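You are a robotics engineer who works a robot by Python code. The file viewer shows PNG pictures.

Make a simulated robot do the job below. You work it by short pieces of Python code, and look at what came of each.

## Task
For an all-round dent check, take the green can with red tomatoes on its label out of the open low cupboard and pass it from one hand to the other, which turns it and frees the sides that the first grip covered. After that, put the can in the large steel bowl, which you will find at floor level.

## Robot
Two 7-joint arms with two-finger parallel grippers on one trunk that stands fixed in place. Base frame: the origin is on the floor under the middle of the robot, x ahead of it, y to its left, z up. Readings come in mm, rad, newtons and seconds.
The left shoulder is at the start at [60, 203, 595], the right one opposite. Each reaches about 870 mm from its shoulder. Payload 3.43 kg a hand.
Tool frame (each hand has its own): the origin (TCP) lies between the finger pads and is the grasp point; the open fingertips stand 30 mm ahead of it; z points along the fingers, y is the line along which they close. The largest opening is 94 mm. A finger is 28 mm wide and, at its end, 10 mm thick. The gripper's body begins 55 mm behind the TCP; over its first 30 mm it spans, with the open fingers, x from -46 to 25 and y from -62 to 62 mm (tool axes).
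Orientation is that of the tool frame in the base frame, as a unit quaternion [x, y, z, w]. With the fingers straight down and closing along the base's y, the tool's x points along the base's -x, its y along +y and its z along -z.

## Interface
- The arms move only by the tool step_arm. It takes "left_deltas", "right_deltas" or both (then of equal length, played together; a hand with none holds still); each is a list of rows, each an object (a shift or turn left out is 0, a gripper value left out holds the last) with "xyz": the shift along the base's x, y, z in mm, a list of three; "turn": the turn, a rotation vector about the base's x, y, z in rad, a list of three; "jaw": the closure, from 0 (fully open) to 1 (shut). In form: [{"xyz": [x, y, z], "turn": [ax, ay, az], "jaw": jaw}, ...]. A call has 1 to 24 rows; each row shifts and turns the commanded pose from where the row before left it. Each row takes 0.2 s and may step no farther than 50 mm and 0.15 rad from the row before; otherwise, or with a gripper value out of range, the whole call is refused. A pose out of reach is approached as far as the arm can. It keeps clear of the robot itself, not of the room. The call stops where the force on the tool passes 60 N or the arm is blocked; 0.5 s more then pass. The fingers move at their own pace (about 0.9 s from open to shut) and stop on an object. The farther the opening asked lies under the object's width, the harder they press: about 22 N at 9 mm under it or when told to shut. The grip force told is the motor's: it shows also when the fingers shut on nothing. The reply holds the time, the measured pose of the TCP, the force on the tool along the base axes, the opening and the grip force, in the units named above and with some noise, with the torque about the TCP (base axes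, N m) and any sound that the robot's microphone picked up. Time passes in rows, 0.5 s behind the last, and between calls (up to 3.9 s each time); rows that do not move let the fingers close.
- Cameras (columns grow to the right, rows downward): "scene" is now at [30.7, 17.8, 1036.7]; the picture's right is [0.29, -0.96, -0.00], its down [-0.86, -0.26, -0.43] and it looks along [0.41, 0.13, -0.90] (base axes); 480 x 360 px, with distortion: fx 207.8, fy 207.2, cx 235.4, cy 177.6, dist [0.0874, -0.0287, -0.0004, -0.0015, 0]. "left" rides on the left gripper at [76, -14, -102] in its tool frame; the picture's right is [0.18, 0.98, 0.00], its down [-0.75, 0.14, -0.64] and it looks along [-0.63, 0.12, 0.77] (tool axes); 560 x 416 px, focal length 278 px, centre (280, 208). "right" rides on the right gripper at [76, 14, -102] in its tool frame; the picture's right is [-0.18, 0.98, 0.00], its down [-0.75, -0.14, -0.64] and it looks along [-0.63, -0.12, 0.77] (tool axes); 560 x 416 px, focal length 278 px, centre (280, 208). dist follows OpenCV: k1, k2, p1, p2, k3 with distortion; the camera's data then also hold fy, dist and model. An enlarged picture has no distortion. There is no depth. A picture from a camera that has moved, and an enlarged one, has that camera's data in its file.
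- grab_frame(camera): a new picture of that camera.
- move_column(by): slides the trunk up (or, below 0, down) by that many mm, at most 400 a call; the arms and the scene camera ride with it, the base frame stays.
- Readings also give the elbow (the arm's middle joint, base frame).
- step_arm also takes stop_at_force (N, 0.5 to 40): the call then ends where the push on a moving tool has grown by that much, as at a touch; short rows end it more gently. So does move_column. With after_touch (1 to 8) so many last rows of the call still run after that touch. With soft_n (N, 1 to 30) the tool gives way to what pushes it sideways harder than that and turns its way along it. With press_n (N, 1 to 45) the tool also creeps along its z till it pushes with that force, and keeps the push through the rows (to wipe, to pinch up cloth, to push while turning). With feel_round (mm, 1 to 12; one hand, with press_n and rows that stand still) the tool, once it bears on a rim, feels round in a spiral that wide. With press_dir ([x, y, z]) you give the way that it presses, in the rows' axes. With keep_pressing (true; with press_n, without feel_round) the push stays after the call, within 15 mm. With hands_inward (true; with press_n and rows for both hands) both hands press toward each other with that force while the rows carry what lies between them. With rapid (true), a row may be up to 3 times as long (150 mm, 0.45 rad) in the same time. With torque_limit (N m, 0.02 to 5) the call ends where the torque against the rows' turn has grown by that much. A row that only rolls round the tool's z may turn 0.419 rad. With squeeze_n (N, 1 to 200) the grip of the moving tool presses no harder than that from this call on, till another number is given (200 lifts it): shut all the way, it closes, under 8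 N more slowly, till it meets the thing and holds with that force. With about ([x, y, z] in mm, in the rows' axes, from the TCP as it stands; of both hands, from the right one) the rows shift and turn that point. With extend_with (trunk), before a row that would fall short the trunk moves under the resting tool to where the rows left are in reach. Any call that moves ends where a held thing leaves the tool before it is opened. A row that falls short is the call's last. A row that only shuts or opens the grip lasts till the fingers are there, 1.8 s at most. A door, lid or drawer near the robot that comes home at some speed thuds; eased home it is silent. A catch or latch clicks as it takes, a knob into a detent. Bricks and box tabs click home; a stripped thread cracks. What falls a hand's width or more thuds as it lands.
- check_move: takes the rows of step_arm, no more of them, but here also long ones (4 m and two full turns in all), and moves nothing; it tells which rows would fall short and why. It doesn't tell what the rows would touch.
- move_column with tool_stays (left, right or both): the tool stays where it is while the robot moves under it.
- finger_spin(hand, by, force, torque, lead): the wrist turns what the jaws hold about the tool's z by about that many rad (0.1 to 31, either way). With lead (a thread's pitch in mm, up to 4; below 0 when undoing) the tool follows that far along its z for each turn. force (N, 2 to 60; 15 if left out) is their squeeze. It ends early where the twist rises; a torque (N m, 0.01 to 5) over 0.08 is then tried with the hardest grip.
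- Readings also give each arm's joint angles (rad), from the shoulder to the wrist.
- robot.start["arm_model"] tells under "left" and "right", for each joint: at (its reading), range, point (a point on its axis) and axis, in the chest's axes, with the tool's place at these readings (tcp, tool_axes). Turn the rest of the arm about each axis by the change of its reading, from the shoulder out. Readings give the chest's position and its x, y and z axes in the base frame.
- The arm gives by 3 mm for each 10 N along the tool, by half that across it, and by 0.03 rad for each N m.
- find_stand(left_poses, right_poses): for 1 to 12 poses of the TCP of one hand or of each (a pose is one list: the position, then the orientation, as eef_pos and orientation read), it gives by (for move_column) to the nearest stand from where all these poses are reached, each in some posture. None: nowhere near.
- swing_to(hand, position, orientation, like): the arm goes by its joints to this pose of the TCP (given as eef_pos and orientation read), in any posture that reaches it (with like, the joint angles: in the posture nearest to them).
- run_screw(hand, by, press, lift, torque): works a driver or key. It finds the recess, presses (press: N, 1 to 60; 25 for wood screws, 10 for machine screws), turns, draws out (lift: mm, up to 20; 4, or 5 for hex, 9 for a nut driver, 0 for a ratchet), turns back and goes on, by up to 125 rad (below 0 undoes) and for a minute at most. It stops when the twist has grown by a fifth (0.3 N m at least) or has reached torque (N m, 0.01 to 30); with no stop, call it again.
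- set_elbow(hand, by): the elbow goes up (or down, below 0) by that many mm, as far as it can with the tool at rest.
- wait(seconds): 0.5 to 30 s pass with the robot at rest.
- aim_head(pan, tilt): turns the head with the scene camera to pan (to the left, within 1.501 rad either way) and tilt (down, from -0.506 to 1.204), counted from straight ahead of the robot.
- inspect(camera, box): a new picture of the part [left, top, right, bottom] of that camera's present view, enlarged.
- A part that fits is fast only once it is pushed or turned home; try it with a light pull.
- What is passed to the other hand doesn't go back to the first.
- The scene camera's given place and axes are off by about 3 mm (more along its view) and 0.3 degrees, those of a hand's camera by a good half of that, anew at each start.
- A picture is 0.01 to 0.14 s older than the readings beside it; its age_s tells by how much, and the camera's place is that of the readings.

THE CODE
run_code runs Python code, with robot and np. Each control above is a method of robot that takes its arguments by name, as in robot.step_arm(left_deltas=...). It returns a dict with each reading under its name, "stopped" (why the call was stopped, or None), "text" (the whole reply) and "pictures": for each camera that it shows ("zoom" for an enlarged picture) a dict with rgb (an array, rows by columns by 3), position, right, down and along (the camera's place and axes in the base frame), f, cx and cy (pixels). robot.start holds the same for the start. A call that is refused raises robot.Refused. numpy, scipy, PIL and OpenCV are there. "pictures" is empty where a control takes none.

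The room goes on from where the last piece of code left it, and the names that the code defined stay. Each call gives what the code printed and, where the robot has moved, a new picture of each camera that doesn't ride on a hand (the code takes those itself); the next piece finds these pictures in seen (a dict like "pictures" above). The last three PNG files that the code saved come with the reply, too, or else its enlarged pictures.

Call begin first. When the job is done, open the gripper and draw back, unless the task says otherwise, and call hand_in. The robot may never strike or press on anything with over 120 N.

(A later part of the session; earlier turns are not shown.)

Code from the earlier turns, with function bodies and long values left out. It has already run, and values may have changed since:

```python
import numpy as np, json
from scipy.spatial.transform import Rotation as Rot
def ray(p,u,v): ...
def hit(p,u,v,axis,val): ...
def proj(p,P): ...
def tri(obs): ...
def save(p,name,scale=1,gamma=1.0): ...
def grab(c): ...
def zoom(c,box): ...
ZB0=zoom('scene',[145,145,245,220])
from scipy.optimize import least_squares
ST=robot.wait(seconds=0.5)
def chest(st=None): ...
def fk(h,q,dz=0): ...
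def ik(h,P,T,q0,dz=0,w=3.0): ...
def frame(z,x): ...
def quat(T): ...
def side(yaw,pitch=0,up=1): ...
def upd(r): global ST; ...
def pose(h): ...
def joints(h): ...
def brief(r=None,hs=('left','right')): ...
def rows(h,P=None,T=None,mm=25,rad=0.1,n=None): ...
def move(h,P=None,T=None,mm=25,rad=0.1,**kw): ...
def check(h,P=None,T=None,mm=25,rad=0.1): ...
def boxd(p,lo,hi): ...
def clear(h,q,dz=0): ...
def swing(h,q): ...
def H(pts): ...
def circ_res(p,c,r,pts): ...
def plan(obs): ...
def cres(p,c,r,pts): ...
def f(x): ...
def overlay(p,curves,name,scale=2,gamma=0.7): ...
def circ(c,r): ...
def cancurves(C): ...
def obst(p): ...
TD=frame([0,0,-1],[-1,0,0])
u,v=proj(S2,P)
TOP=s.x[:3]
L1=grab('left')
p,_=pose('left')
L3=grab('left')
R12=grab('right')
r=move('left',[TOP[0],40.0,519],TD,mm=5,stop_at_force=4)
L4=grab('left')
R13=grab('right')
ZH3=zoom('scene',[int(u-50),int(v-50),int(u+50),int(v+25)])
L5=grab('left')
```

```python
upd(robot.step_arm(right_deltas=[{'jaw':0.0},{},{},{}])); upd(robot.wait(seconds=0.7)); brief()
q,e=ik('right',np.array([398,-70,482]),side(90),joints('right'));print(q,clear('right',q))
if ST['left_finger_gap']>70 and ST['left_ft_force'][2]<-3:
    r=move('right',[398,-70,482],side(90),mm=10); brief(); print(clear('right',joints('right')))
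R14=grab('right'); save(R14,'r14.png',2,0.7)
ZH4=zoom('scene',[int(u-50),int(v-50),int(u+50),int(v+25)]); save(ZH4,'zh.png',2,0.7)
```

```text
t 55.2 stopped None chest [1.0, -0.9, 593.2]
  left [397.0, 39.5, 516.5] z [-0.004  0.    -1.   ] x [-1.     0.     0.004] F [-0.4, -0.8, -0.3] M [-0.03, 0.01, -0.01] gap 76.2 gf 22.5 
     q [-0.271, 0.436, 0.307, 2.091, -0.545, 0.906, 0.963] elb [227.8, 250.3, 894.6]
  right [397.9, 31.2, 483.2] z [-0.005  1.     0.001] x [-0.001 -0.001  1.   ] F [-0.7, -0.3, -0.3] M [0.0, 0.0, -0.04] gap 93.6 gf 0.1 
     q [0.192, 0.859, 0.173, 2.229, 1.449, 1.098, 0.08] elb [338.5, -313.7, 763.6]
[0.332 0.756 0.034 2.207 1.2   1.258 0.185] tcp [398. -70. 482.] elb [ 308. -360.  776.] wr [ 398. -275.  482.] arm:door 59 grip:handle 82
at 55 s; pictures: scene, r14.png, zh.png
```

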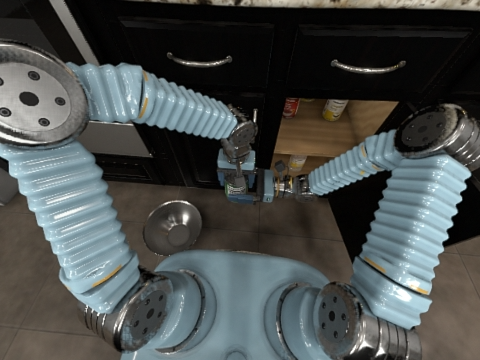

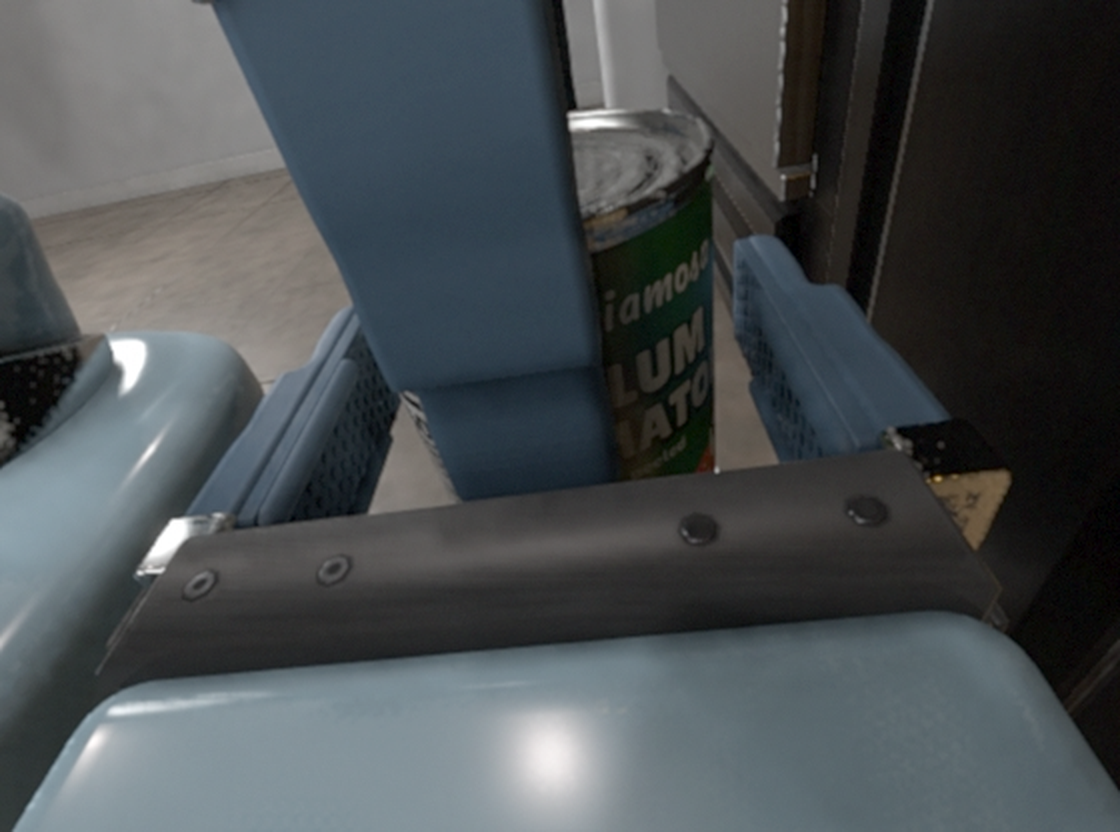

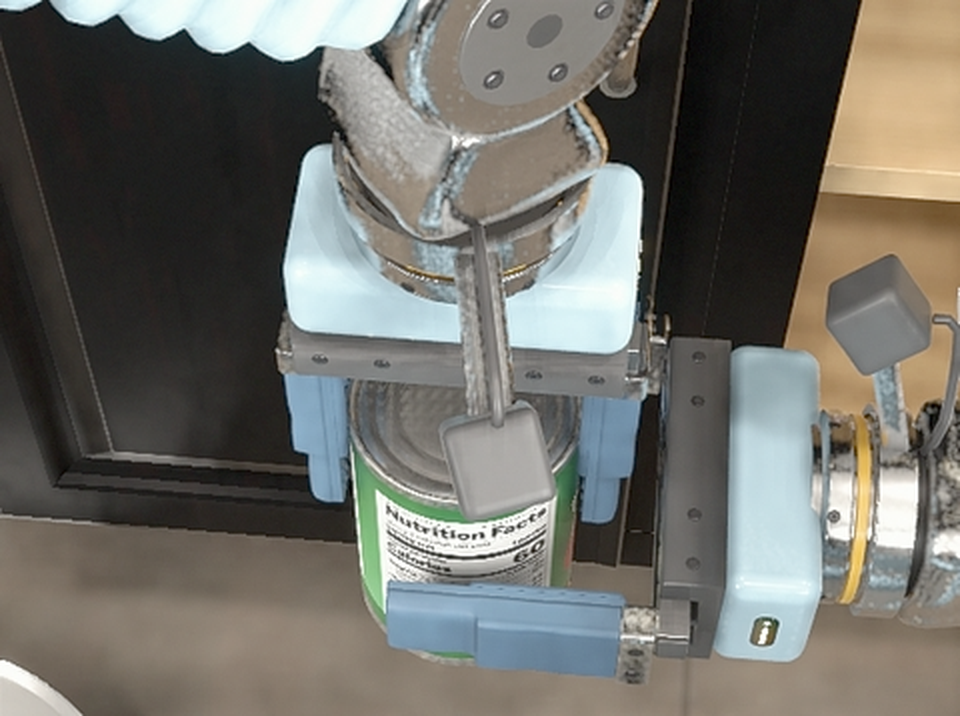

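```python
print(ST['text'])
r=upd(robot.wait(seconds=1.5)); print(r['text'])
L6=grab('left'); save(L6,'l6.png',2,0.7)
```

```text
time_s: 55.2
left_eef_pos: [397.0, 39.5, 516.5]
left_orientation: [0.0, 1.0, 0.0, -0.002]
left_ft_force: [-0.4, -0.8, -0.3]
left_mean force: [-0.28, 0.02, -0.22]
left_wrist_torque: [-0.03, 0.01, -0.01]
left_finger_gap: 76.2
left_gripper_force: 22.5
left_joint angles: [-0.271, 0.436, 0.307, 2.091, -0.545, 0.906, 0.963]
left_elbow: [227.8, 250.3, 894.6]
right_eef_pos: [397.9, 31.2, 483.2]
right_orientation: [0.498, 0.501, 0.499, -0.501]
right_ft_force: [-0.7, -0.3, -0.3]
right_mean force: [-0.24, 0.16, -0.11]
right_wrist_torque: [0.0, 0.0, -0.04]
right_finger_gap: 93.6
right_gripper_force: 0.1
right_joint angles: [0.192, 0.859, 0.173, 2.229, 1.449, 1.098, 0.08]
right_elbow: [338.5, -313.7, 763.6]
trunk travel left (down, up): [-150.0, 100.0]
chest position: [1.0, -0.9, 593.2]
chest axes: [[1.0, 0.0, -0.0027], [0.0, 1.0, 0.0003], [0.0027, -0.0003, 1.0]]
head pan, tilt: [0.098, 0.977]
time_s: 56.7
left_eef_pos: [397.0, 39.5, 516.5]
left_orientation: [0.0, 1.0, 0.0, -0.002]
left_ft_force: [0.7, -0.3, -0.4]
left_mean force: [0.11, -0.05, -0.16]
left_wrist_torque: [0.0, 0.02, 0.02]
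left_finger_gap: 76.2
left_gripper_force: 22.4
left_joint angles: [-0.271, 0.436, 0.307, 2.091, -0.545, 0.906, 0.963]
left_elbow: [227.8, 250.3, 894.6]
right_eef_pos: [397.9, 31.2, 483.2]
right_orientation: [0.497, 0.502, 0.498, -0.502]
right_ft_force: [-0.4, -0.1, -0.5]
right_mean force: [-0.03, -0.26, -0.19]
right_wrist_torque: [0.02, 0.0, -0.03]
right_finger_gap: 93.6
right_gripper_force: 0.2
right_joint angles: [0.192, 0.859, 0.173, 2.229, 1.449, 1.098, 0.08]
right_elbow: [338.5, -313.7, 763.6]
trunk travel left (down, up): [-150.0, 100.0]
chest position: [1.0, -0.9, 593.2]
chest axes: [[1.0, 0.0, -0.0027], [0.0, 1.0, 0.0003], [0.0027, -0.0003, 1.0]]
head pan, tilt: [0.098, 0.977]
at 57 s; pictures: scene, l6.png
```

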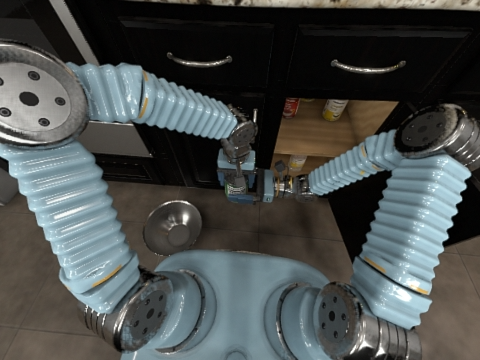

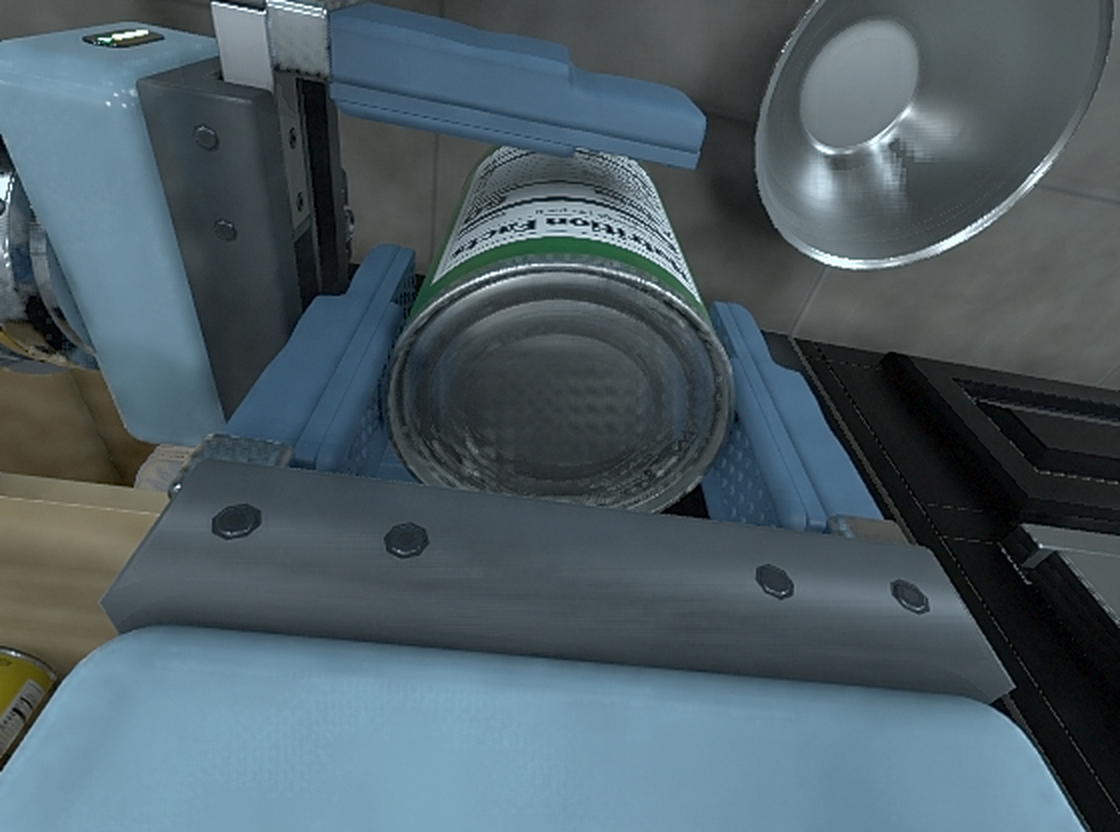

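```python
r=move('right',[398,-15,483],side(90),mm=5,stop_at_force=4); brief()
if not r['stopped']:
    r=move('right',[398,-75,483],side(90),mm=10); upd(robot.wait(seconds=1)); brief(); print(clear('right',joints('right')))
R14=grab('right'); save(R14,'r14.png',2,0.7)
ZH4=zoom('scene',[int(u-50),int(v-50),int(u+50),int(v+25)]); save(ZH4,'zh.png',2,0.7)
L7=grab('left'); save(L7,'l7.png',2,0.7)
```

```text
t 59.3 stopped None chest [1.0, -0.9, 593.2]
  left [397.0, 39.5, 516.5] z [-0.004  0.    -1.   ] x [-1.     0.     0.004] F [0.2, -0.1, -0.4] M [0.01, 0.0, 0.0] gap 76.2 gf 22.2 
     q [-0.271, 0.436, 0.307, 2.091, -0.545, 0.906, 0.963] elb [227.8, 250.3, 894.6]
  right [400.0, -15.2, 483.6] z [0.004 1.    0.002] x [-0.002 -0.002  1.   ] F [-0.1, -0.3, -0.2] M [-0.02, -0.02, -0.02] gap 93.6 gf 0.1 
     q [0.265, 0.808, 0.117, 2.232, 1.339, 1.161, 0.124] elb [325.6, -338.3, 769.4]
t 62.4 stopped None chest [1.0, -1.1, 593.2]
  left [397.0, 39.4, 516.5] z [-0.004  0.    -1.   ] x [-1.     0.     0.004] F [0.2, 0.5, 0.1] M [0.02, 0.03, 0.0] gap 76.2 gf 22.3 
     q [-0.271, 0.436, 0.307, 2.091, -0.545, 0.906, 0.963] elb [227.8, 250.3, 894.6]
  right [397.5, -75.0, 482.2] z [-0.     1.     0.002] x [-0.002 -0.002  1.   ] F [-0.3, 0.4, 0.0] M [-0.01, -0.01, -0.03] gap 93.6 gf 0.1 
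     q [0.354, 0.749, 0.044, 2.215, 1.187, 1.255, 0.183] elb [303.7, -366.1, 776.8]
tcp [395. -74. 483.] elb [ 305. -365.  776.] wr [ 395. -279.  482.] arm:door 54 grip:handle 85
at 62 s; pictures: scene, r14.png, zh.png, l7.png
```

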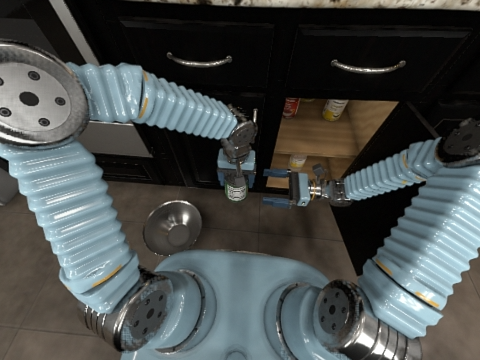

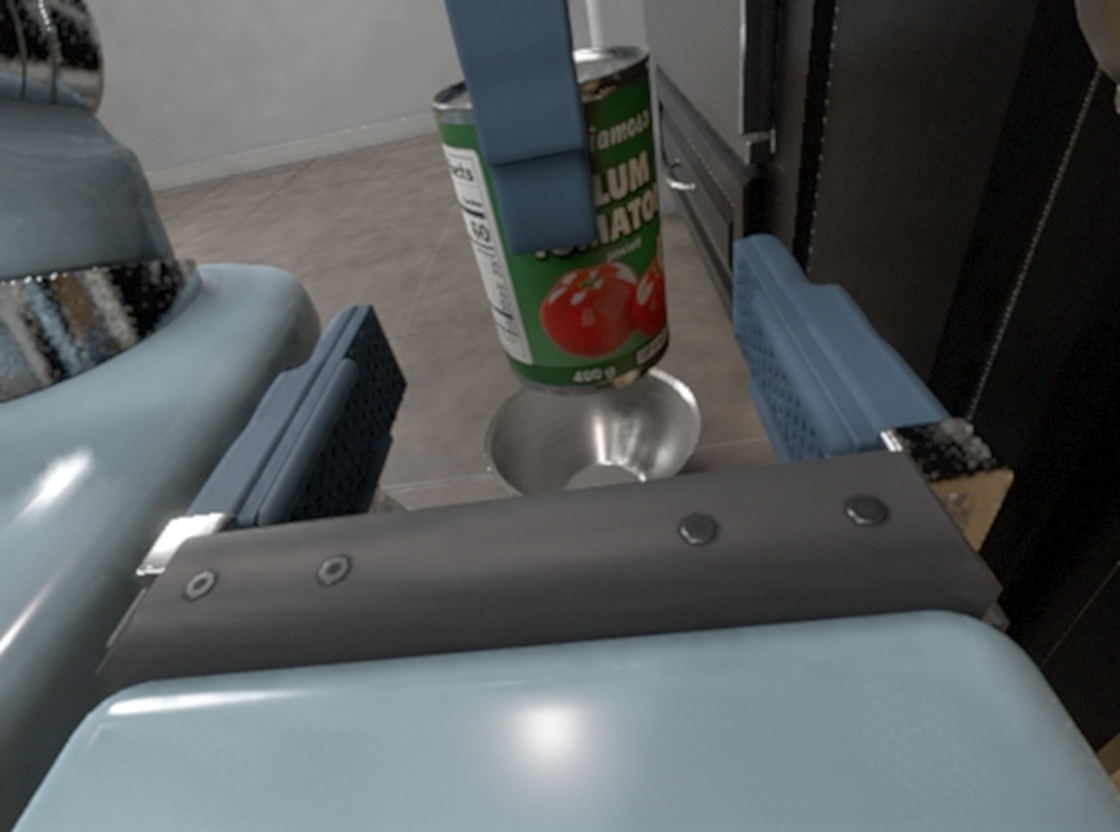

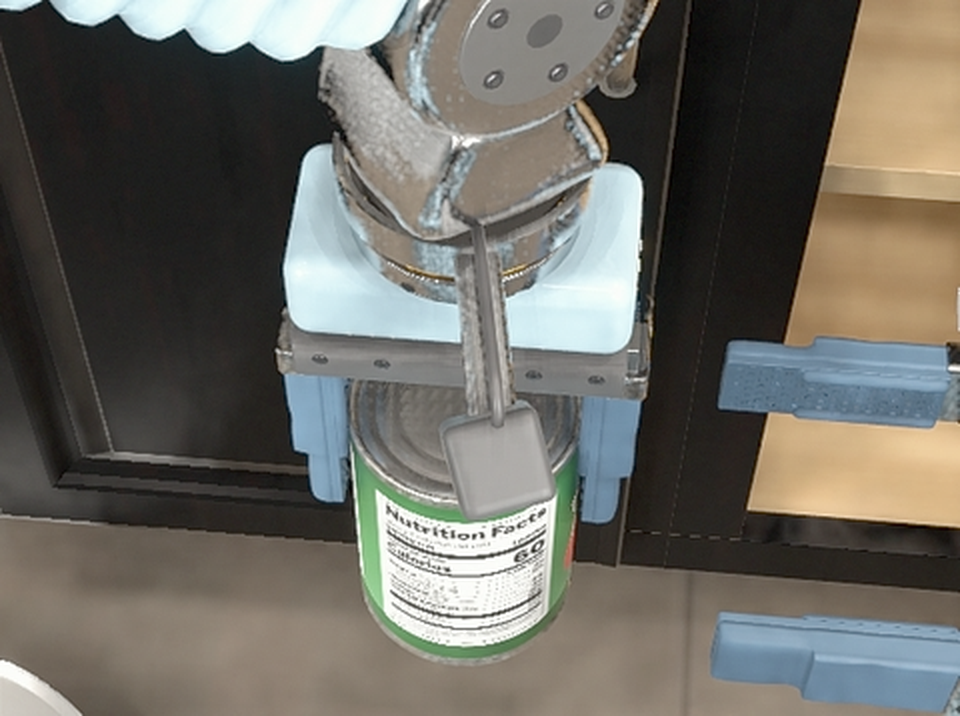

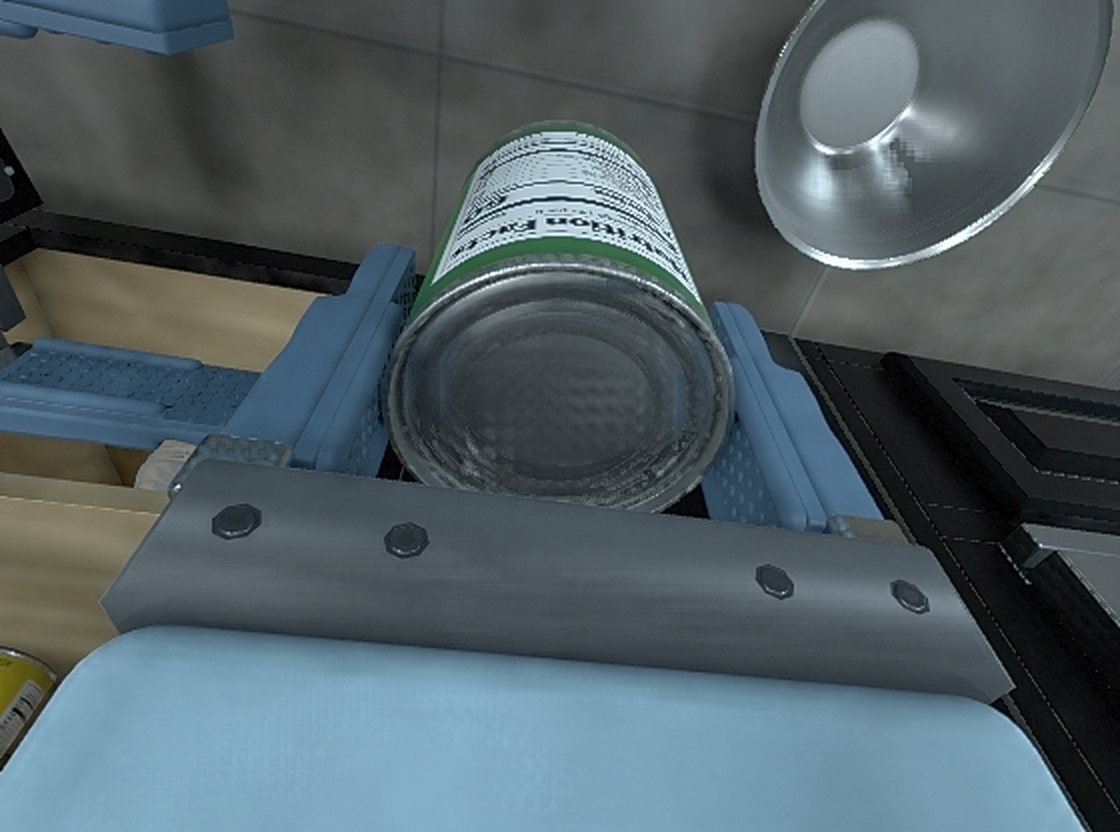

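```python
def Rz(a): return Rot.from_euler('z',a,degrees=True).as_matrix()
PL=pose('left')[0]
views=[]
for a in (90,-90):
    if a==-90: move('left',PL,TD,rad=0.12)
    r=move('left',PL,Rz(a)@TD,rad=0.12); upd(robot.wait(seconds=0.5)); brief(hs=['left'])
    z=zoom('right',[170,0,400,215]); views.append(z)
    if r['stopped']: break
for i,z in enumerate(views): save(z,f'v{i}.png',1.6,0.65)
r=move('left',PL,TD,rad=0.12); upd(robot.wait(seconds=0.5)); brief(hs=['left'])
R15=grab('right'); save(R15,'r15.png',2,0.7)
```

```text
t 67.0 stopped None chest [0.9, -1.1, 593.0]
  left [399.3, 38.1, 516.1] z [ 0.006  0.006 -1.   ] x [-0.003 -1.    -0.006] F [0.0, 0.8, 0.6] M [-0.03, -0.01, -0.03] gap 76.2 gf 22.8 
     q [-0.543, 0.422, -0.01, 2.087, -0.407, 0.855, 2.405] elb [208.9, 221.7, 905.3]
t 74.0 stopped None chest [1.9, -0.6, 593.0]
  left [398.5, 37.6, 516.0] z [-0.006  0.006 -1.   ] x [-0.008  1.     0.006] F [-1.0, -0.7, -0.3] M [-0.02, 0.04, -0.01] gap 76.2 gf 21.3 
     q [-0.012, 0.503, 0.628, 2.084, -0.703, 0.998, -0.454] elb [252.1, 277.5, 868.5]
t 77.8 stopped None chest [1.8, -0.7, 593.4]
  left [397.5, 41.2, 515.9] z [ 0.006  0.006 -1.   ] x [-1.     0.002 -0.006] F [-0.8, -0.3, 0.2] M [-0.04, 0.0, -0.02] gap 76.2 gf 21.8 
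     q [-0.265, 0.436, 0.318, 2.096, -0.564, 0.909, 0.979] elb [229.1, 251.6, 892.3]
at 78 s; pictures: scene, v0.png, v1.png, r15.png
```

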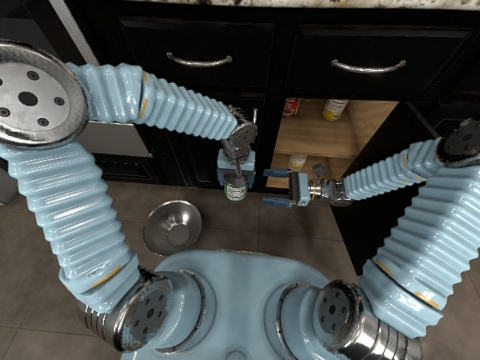

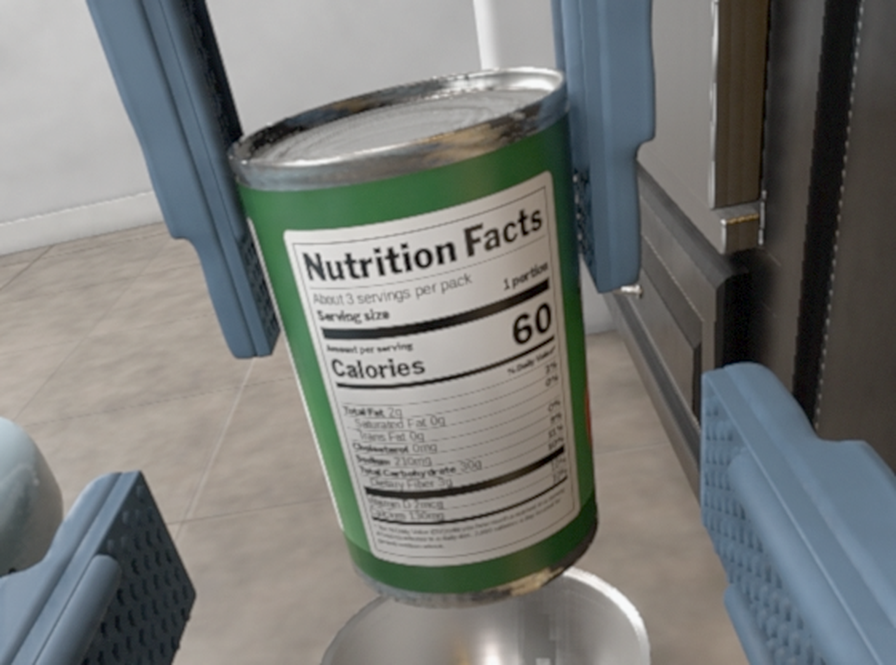

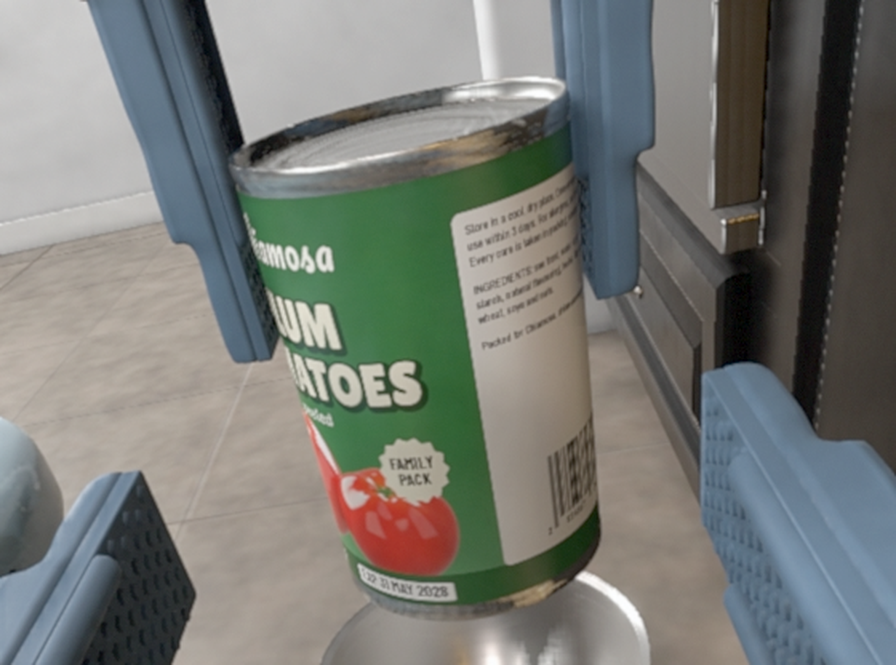

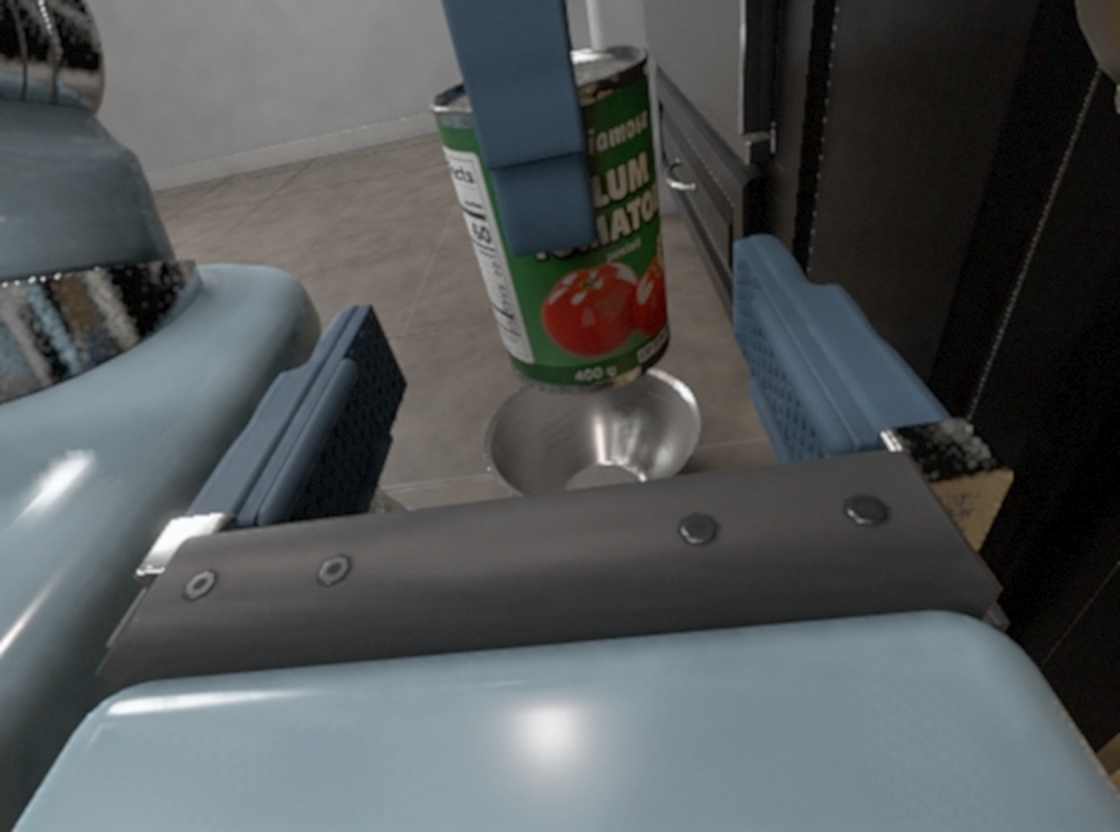

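```python
rim=[(L1,H([(412,90),(425,150),(470,212),(545,238),(620,218),(670,155),(686,85)])),
     (L7,H([(755,160),(772,222),(820,262),(870,270),(950,247),(1040,182),(1100,80),(785,50)])),
     (ZB0,H([(207,385),(235,275),(340,175),(500,127),(650,185),(727,340),(690,485),(260,535)])),
     (R15,H([(485,440),(500,405),(680,382),(702,420),(690,458)]))]
def fb(x,data): return np.concatenate([cres(p,x[:3],x[3],pts) for p,pts in data])
s=least_squares(lambda x:fb(x,rim),[367,325,100,120]);print('rim',s.x,s.fun.round(1)); RIM=s.x
bot=[(L1,H([(501,82),(515,42),(550,25),(585,42),(599,85),(585,122),(552,137),(518,122)])),
     (L7,H([(800,100),(820,45),(878,18),(918,65),(895,122),(838,149)])),
     (ZB0,H([(412,445),(440,385),(510,358),(580,385),(607,440),(580,510),(510,540),(440,512)]))]
s=least_squares(lambda x:fb(x,bot),[367,325,3,48]);print('bottom',s.x,s.fun.round(1)); BOT=s.x
# can bottom relative to left TCP
s=least_squares(lambda x:np.array(cres(R15,np.array([397.5,41.2,x[0]]),37.8,H([(520,381),(550,392),(590,394),(630,385),(660,363)]))),[424]);print('can bottom',s.x,s.fun.round(1))
ims=[]
for pan,tilt in ((1.3,0.9),(-1.3,0.9)):
    upd(robot.aim_head(pan=pan,tilt=tilt)); ims.append(grab('scene'))
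for i,z in enumerate(ims): save(z,f'v{i}.png',2,0.7)
upd(robot.aim_head(pan=0.55,tilt=1.1))
```

```text
rim [365.238 325.826 125.843 130.551] [-2.3 -1.2  0.9 -1.3  0.7 -0.9  0.   0.5  0.5 -0.1 -0.5 -2.3 -0.5 -2.8 -0.7 -0.4  1.3 -0.6  3.3  1.1 -0.4  2.3  1.3 -1.1  2.9  1.4  0.3 -1.4]
bottom [366.692 326.226  -2.048  55.183] [ 0.2 -0.5 -0.3  0.2  0.4  1.1 -0.1 -0.7 -1.   3.9  1.4 -0.5  0.5 -1.1 -0.4  2.   0.5 -1.3 -0.3  0.5 -0.9 -3.4]
can bottom [421.317] [-0.  -0.6 -0.   0.7 -0.1]
at 85 s; pictures: scene, v0.png, v1.png
```

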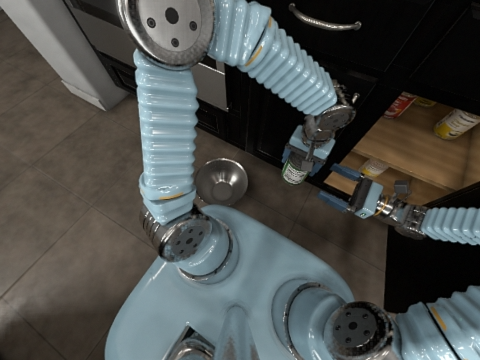

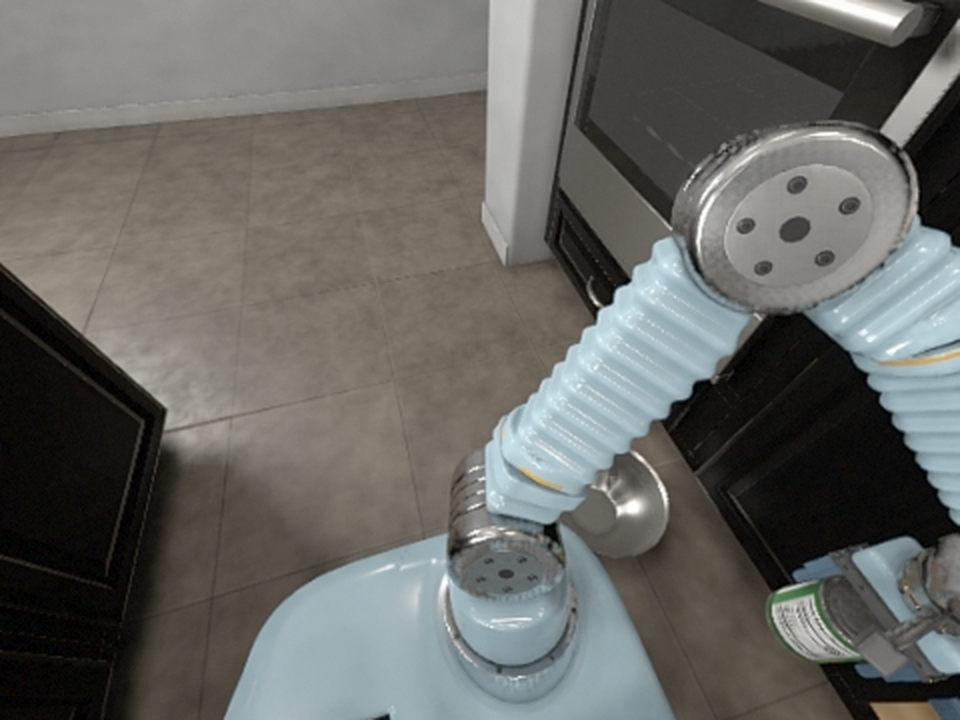

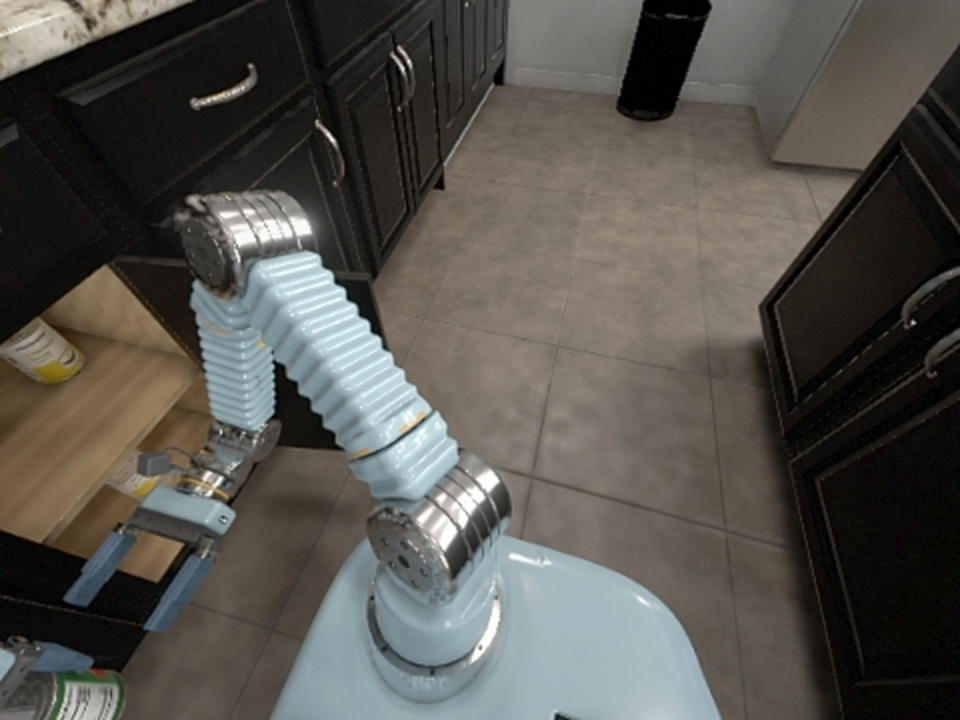

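```python
B=np.array([366.,326.])
check('left',[B[0],B[1],480],TD,mm=20)
r=move('left',[B[0],B[1],480],TD,mm=18); brief(hs=['left']); print(clear('left',joints('left')))
check('left',[B[0],B[1],100],TD,mm=20)
for z in (400,330,260):
    if r['stopped']: break
    r=move('left',[B[0],B[1],z],TD,mm=10); brief(hs=['left']); print(clear('left',joints('left')))
L8=grab('left'); overlay(L8,[circ(RIM[:3],RIM[3]),circ([B[0],B[1],2],53),circ([B[0],B[1],2],38)],'l8.png')
R16=grab('right'); save(R16,'r16.png',2,0.7)
```

```text
every row is in reach
t 88.9 stopped None chest [1.7, -0.1, 593.4]
  left [363.1, 324.3, 479.7] z [-0.002  0.    -1.   ] x [-1.     0.002  0.002] F [-0.3, 0.7, 0.0] M [0.01, 0.02, -0.02] gap 76.2 gf 21.8 
     q [0.291, 0.108, 0.026, 2.295, -0.532, 0.717, 0.133] elb [131.8, 336.5, 904.0]
tcp [363. 324. 481.] elb [131. 337. 904.] wr [363. 324. 686.] arm:drh 132 grip:leftcab 169
every row is in reach
t 90.9 stopped None chest [1.8, -0.1, 593.4]
  left [367.0, 326.0, 401.0] z [-0.004 -0.002 -1.   ] x [-1.     0.004  0.004] F [-0.4, -0.2, -0.6] M [0.0, 0.01, 0.03] gap 76.2 gf 21.8 
     q [0.293, 0.319, -0.065, 2.325, -0.714, 0.482, 0.279] elb [193.3, 351.1, 876.3]
tcp [366. 326. 401.] elb [196. 351. 875.] wr [366. 326. 606.] arm:leftcab 157 grip:leftcab 166
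t 92.9 stopped None chest [1.9, -0.1, 592.7]
  left [366.4, 326.9, 329.9] z [-0.     0.004 -1.   ] x [-1.    -0.006 -0.   ] F [0.4, -0.2, 0.2] M [0.01, 0.02, 0.0] gap 76.2 gf 22.2 
     q [0.237, 0.532, -0.204, 2.311, -0.946, 0.272, 0.511] elb [259.1, 349.3, 834.7]
tcp [366. 326. 331.] elb [258. 350. 835.] wr [366. 326. 536.] arm:leftcab 157 grip:leftcab 165
t 94.7 stopped None chest [2.0, -0.1, 592.7]
  left [366.0, 324.8, 259.5] z [ 0.004 -0.006 -1.   ] x [-1.     0.002 -0.004] F [0.6, 0.1, 0.0] M [0.0, 0.0, 0.0] gap 76.2 gf 20.9 
     q [0.096, 0.798, -0.442, 2.248, -1.033, 0.005, 0.639] elb [327.9, 314.8, 781.6]
tcp [365. 326. 260.] elb [327. 316. 782.] wr [364. 327. 465.] arm:drh 135 grip:leftcab 167
at 95 s; pictures: scene, l8.png, r16.png
```

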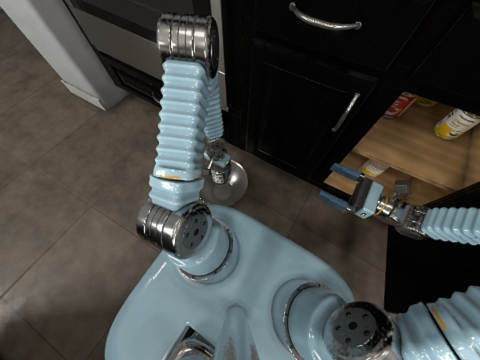

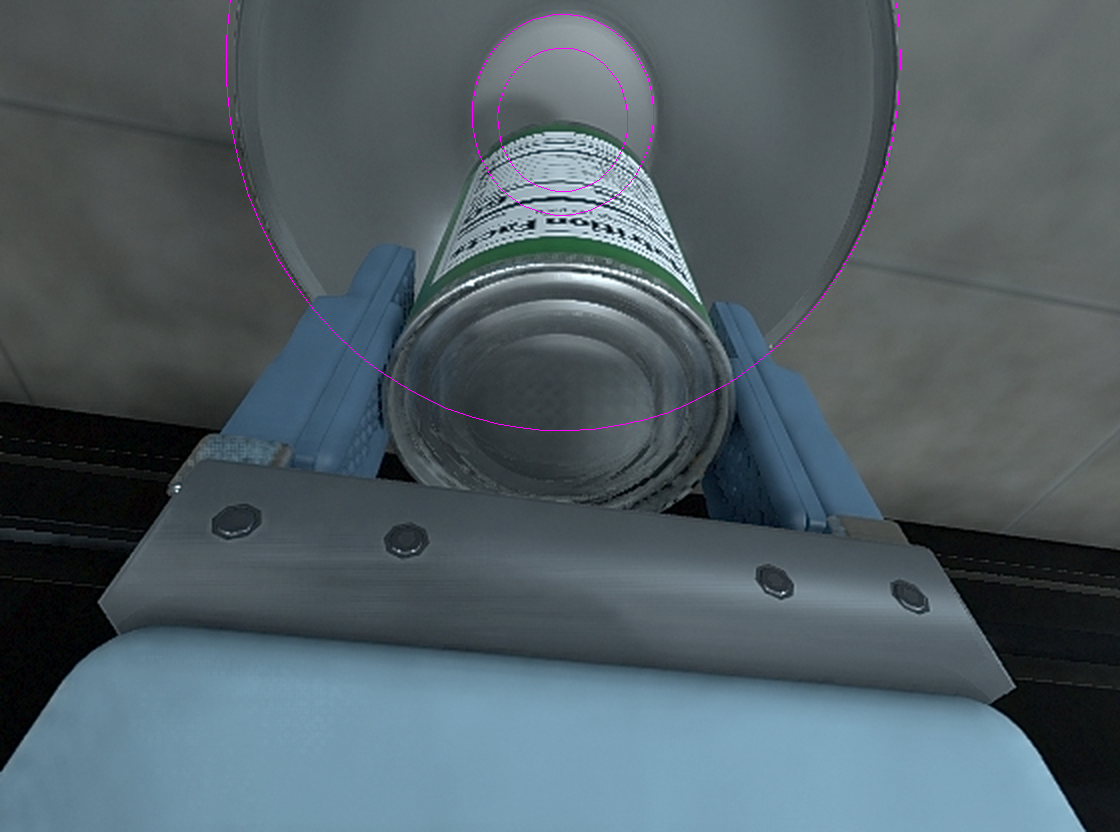

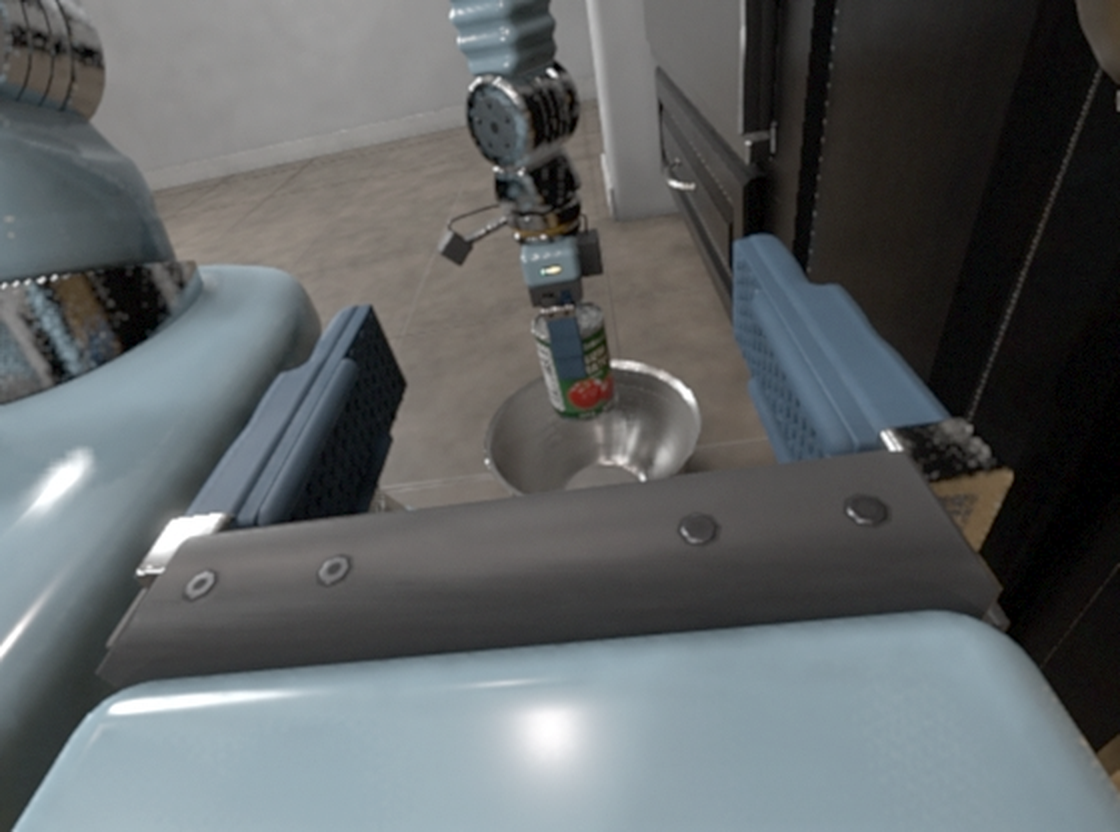

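```python
for z in (190,122):
    r=move('left',[B[0],B[1],z],TD,mm=6,stop_at_force=4); brief(hs=['left'])
    if r['stopped']: break
L9=grab('left'); overlay(L9,[circ(RIM[:3],RIM[3]),circ([B[0],B[1],2],53),circ([B[0],B[1],2],38)],'l9.png')
ZR17=zoom('right',[230,150,370,260]); save(ZR17,'r17.png',1.6,0.7)
```

```text
t 97.9 stopped None chest [2.4, -0.1, 594.5]
  left [367.7, 329.8, 188.4] z [-0.002  0.002 -1.   ] x [-1.     0.002  0.002] F [-0.4, -0.7, 0.0] M [0.0, 0.01, 0.01] gap 76.2 gf 22.0 
     q [0.042, 1.082, -0.562, 2.121, -0.991, -0.185, 0.689] elb [377.3, 282.0, 712.4]
t 100.9 stopped None chest [2.4, -0.1, 594.5]
  left [363.1, 323.4, 124.3] z [-0.004  0.002 -1.   ] x [-1.     0.002  0.004] F [0.6, -0.3, -0.7] M [-0.01, 0.01, 0.0] gap 76.2 gf 22.0 
     q [0.054, 1.297, -0.583, 1.995, -0.883, -0.279, 0.661] elb [395.1, 261.4, 643.1]
at 101 s; pictures: scene, l9.png, r17.png
```

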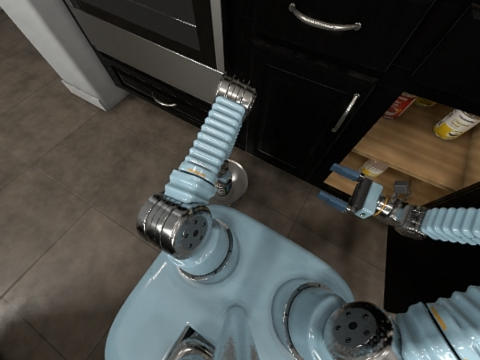

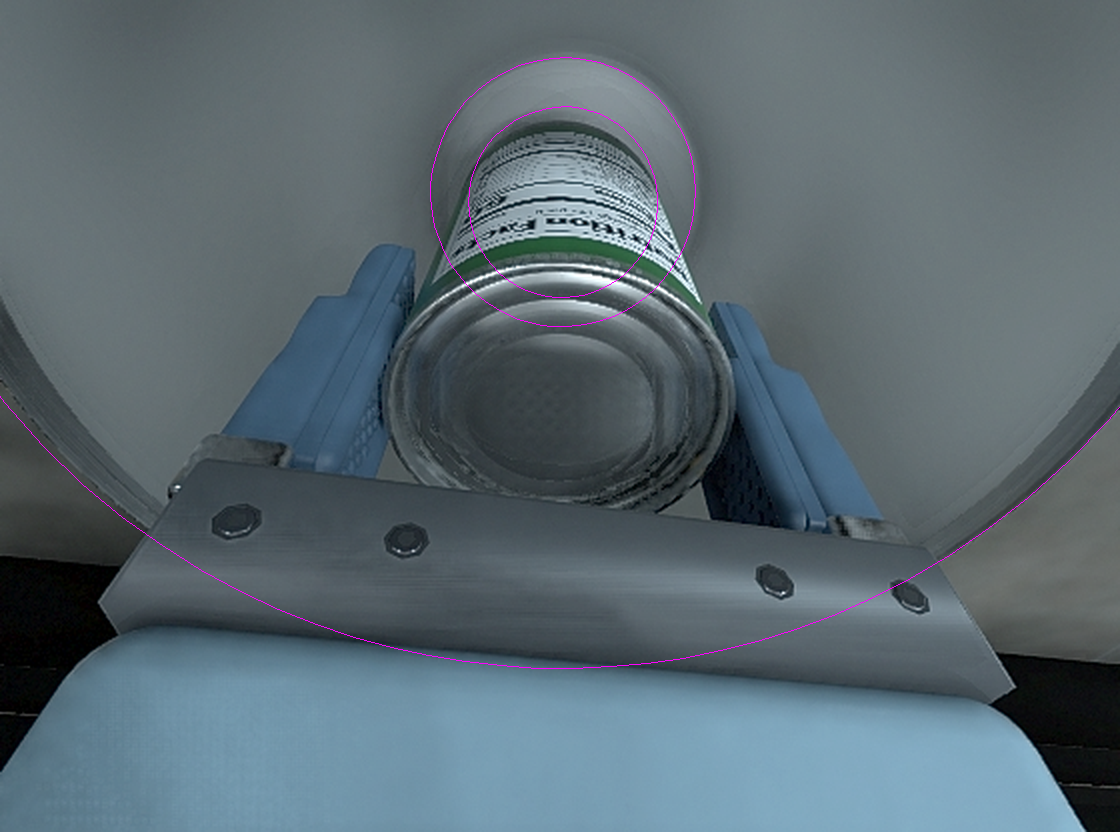

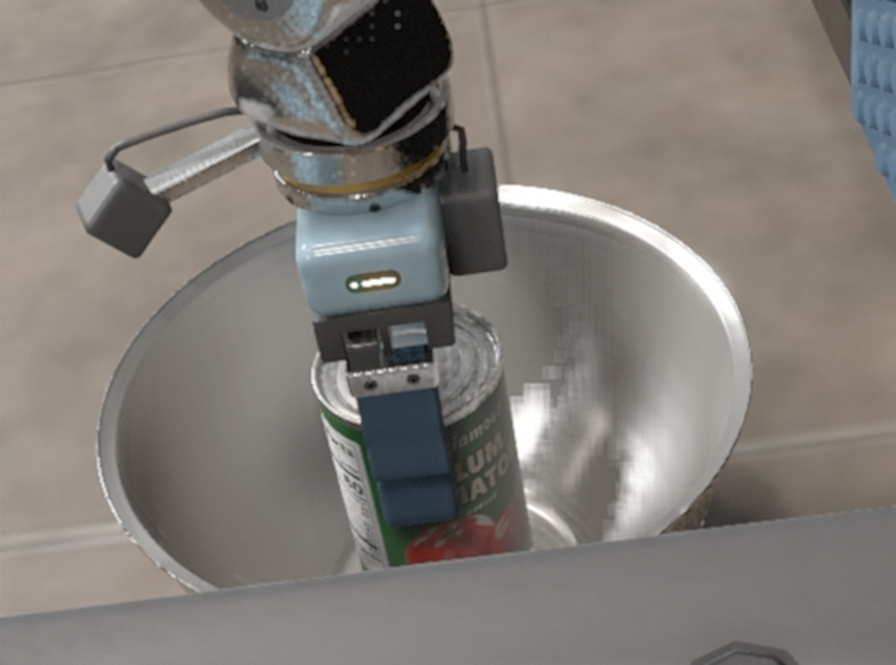

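```python
r=move('left',[365.5,326,104],TD,mm=3,stop_at_force=3); upd(robot.wait(seconds=0.5)); brief(hs=['left']); print(r['stopped'],ST['left_mean force'])
if not r['stopped']:
    for i in range(6):
        r=upd(robot.step_arm(left_deltas=[{'xyz':[0,0,-1]}]*2,stop_at_force=3)); upd(robot.wait(seconds=0.5))
        print(r['stopped'],ST['left_eef_pos'],ST['left_mean force'],ST['left_wrist_torque'],[l for l in r['text'].split('\n') if 'sound' in l.lower()])
        if r['stopped'] or ST['left_mean force'][2]>2 or ST['left_eef_pos'][2]<93: break
L10=grab('left'); overlay(L10,[circ([B[0],B[1],2],53)],'l10.png')
```

```text
t 103.2 stopped None chest [2.4, -0.1, 594.5]
  left [367.6, 325.7, 102.5] z [ 0.002  0.    -1.   ] x [-1.    -0.002 -0.002] F [-0.7, 0.3, 0.0] M [-0.01, -0.01, 0.02] gap 76.2 gf 21.9 
     q [0.087, 1.349, -0.571, 1.93, -0.874, -0.279, 0.661] elb [399.9, 266.0, 620.1]
None [-0.53, 0.14, 0.4]
None [366.0, 326.4, 102.0] [0.48, 0.44, -0.3] [-0.01, 0.01, 0.01] []
stopped in row 2 (left hand): the force on the tool changed by as much as was asked; the commanded pose now lies on the row's line, as far along as the tool got [366.3, 326.4, 101.8] [1.18, 0.48, 1.46] [-0.04, 0.13, 0.01] []
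at 106 s; pictures: scene, l10.png
```

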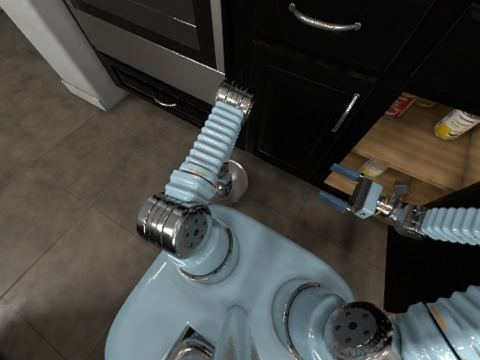

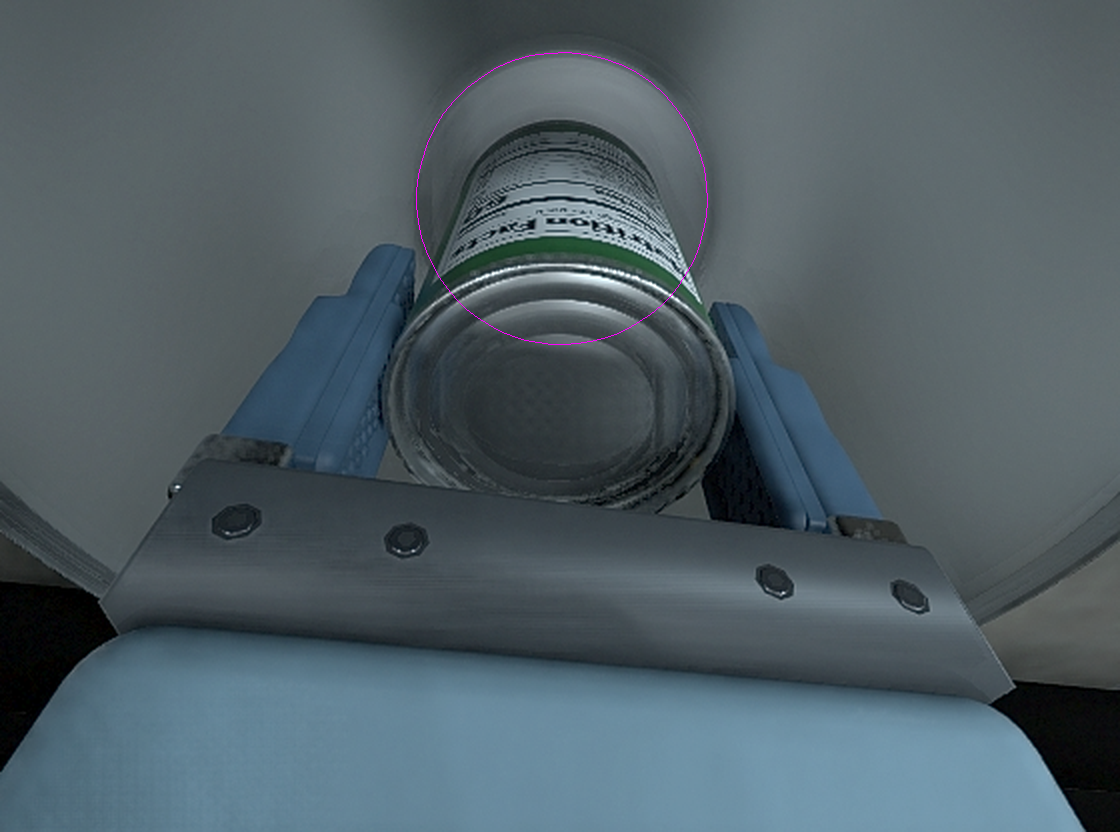

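```python
r=upd(robot.step_arm(left_deltas=[{'xyz':[0,0,-0.5]}]*3,stop_at_force=7)); upd(robot.wait(seconds=0.7))
print(r['stopped'],ST['left_eef_pos'],ST['left_mean force'],ST['left_wrist_torque'])
```

```text
None [366.4, 326.8, 101.7] [2.15, -0.43, 4.15] [-0.13, 0.07, 0.01]
at 108 s; pictures: scene
```

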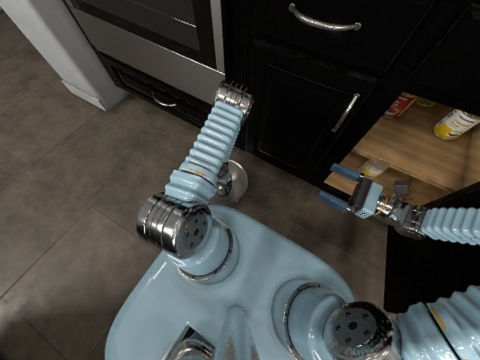

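```python
r=upd(robot.step_arm(left_deltas=[{'jaw':0.2},{'jaw':0.15},{'jaw':0.1},{'jaw':0.05},{'jaw':0.0},{},{}])); brief(hs=['left'])
L11=grab('left'); save(L11,'l11.png',1.5,0.7)
r=move('left',[366,326,160],TD,mm=5,stop_at_force=4); brief(hs=['left'])
if not r['stopped']:
    r=move('left',[362,326,300],TD,mm=10); brief(hs=['left'])
upd(robot.wait(seconds=1))
L12=grab('left'); save(L12,'l12.png',2,0.7)
ZR18=zoom('right',[230,150,370,260]); save(ZR18,'r18.png',1.6,0.7)
```

```text
t 110.4 stopped None chest [2.3, -0.2, 594.5]
  left [368.2, 325.2, 101.4] z [ 0.01  -0.004 -1.   ] x [-1.    -0.006 -0.01 ] F [0.4, -0.7, 0.2] M [0.0, -0.02, -0.02] gap 93.8 gf 0.0 
     q [0.093, 1.358, -0.571, 1.925, -0.866, -0.291, 0.654] elb [400.4, 264.9, 620.3]
t 113.2 stopped None chest [2.3, -0.2, 594.5]
  left [363.3, 328.1, 158.9] z [-0.006 -0.    -1.   ] x [-1.    -0.006  0.006] F [0.7, 0.5, -0.2] M [0.01, 0.02, -0.01] gap 93.8 gf 0.0 
     q [0.063, 1.175, -0.564, 2.068, -0.913, -0.227, 0.639] elb [384.9, 274.9, 678.7]
t 116.6 stopped None chest [2.3, 0.3, 595.0]
  left [362.0, 327.6, 299.0] z [ 0.004  0.006 -1.   ] x [-1.     0.004 -0.004] F [0.3, 0.7, -0.3] M [-0.02, -0.01, 0.0] gap 93.8 gf 0.2 
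     q [0.166, 0.648, -0.325, 2.302, -1.101, 0.145, 0.67] elb [289.8, 337.3, 814.4]
at 118 s; pictures: scene, l11.png, l12.png, r18.png
```

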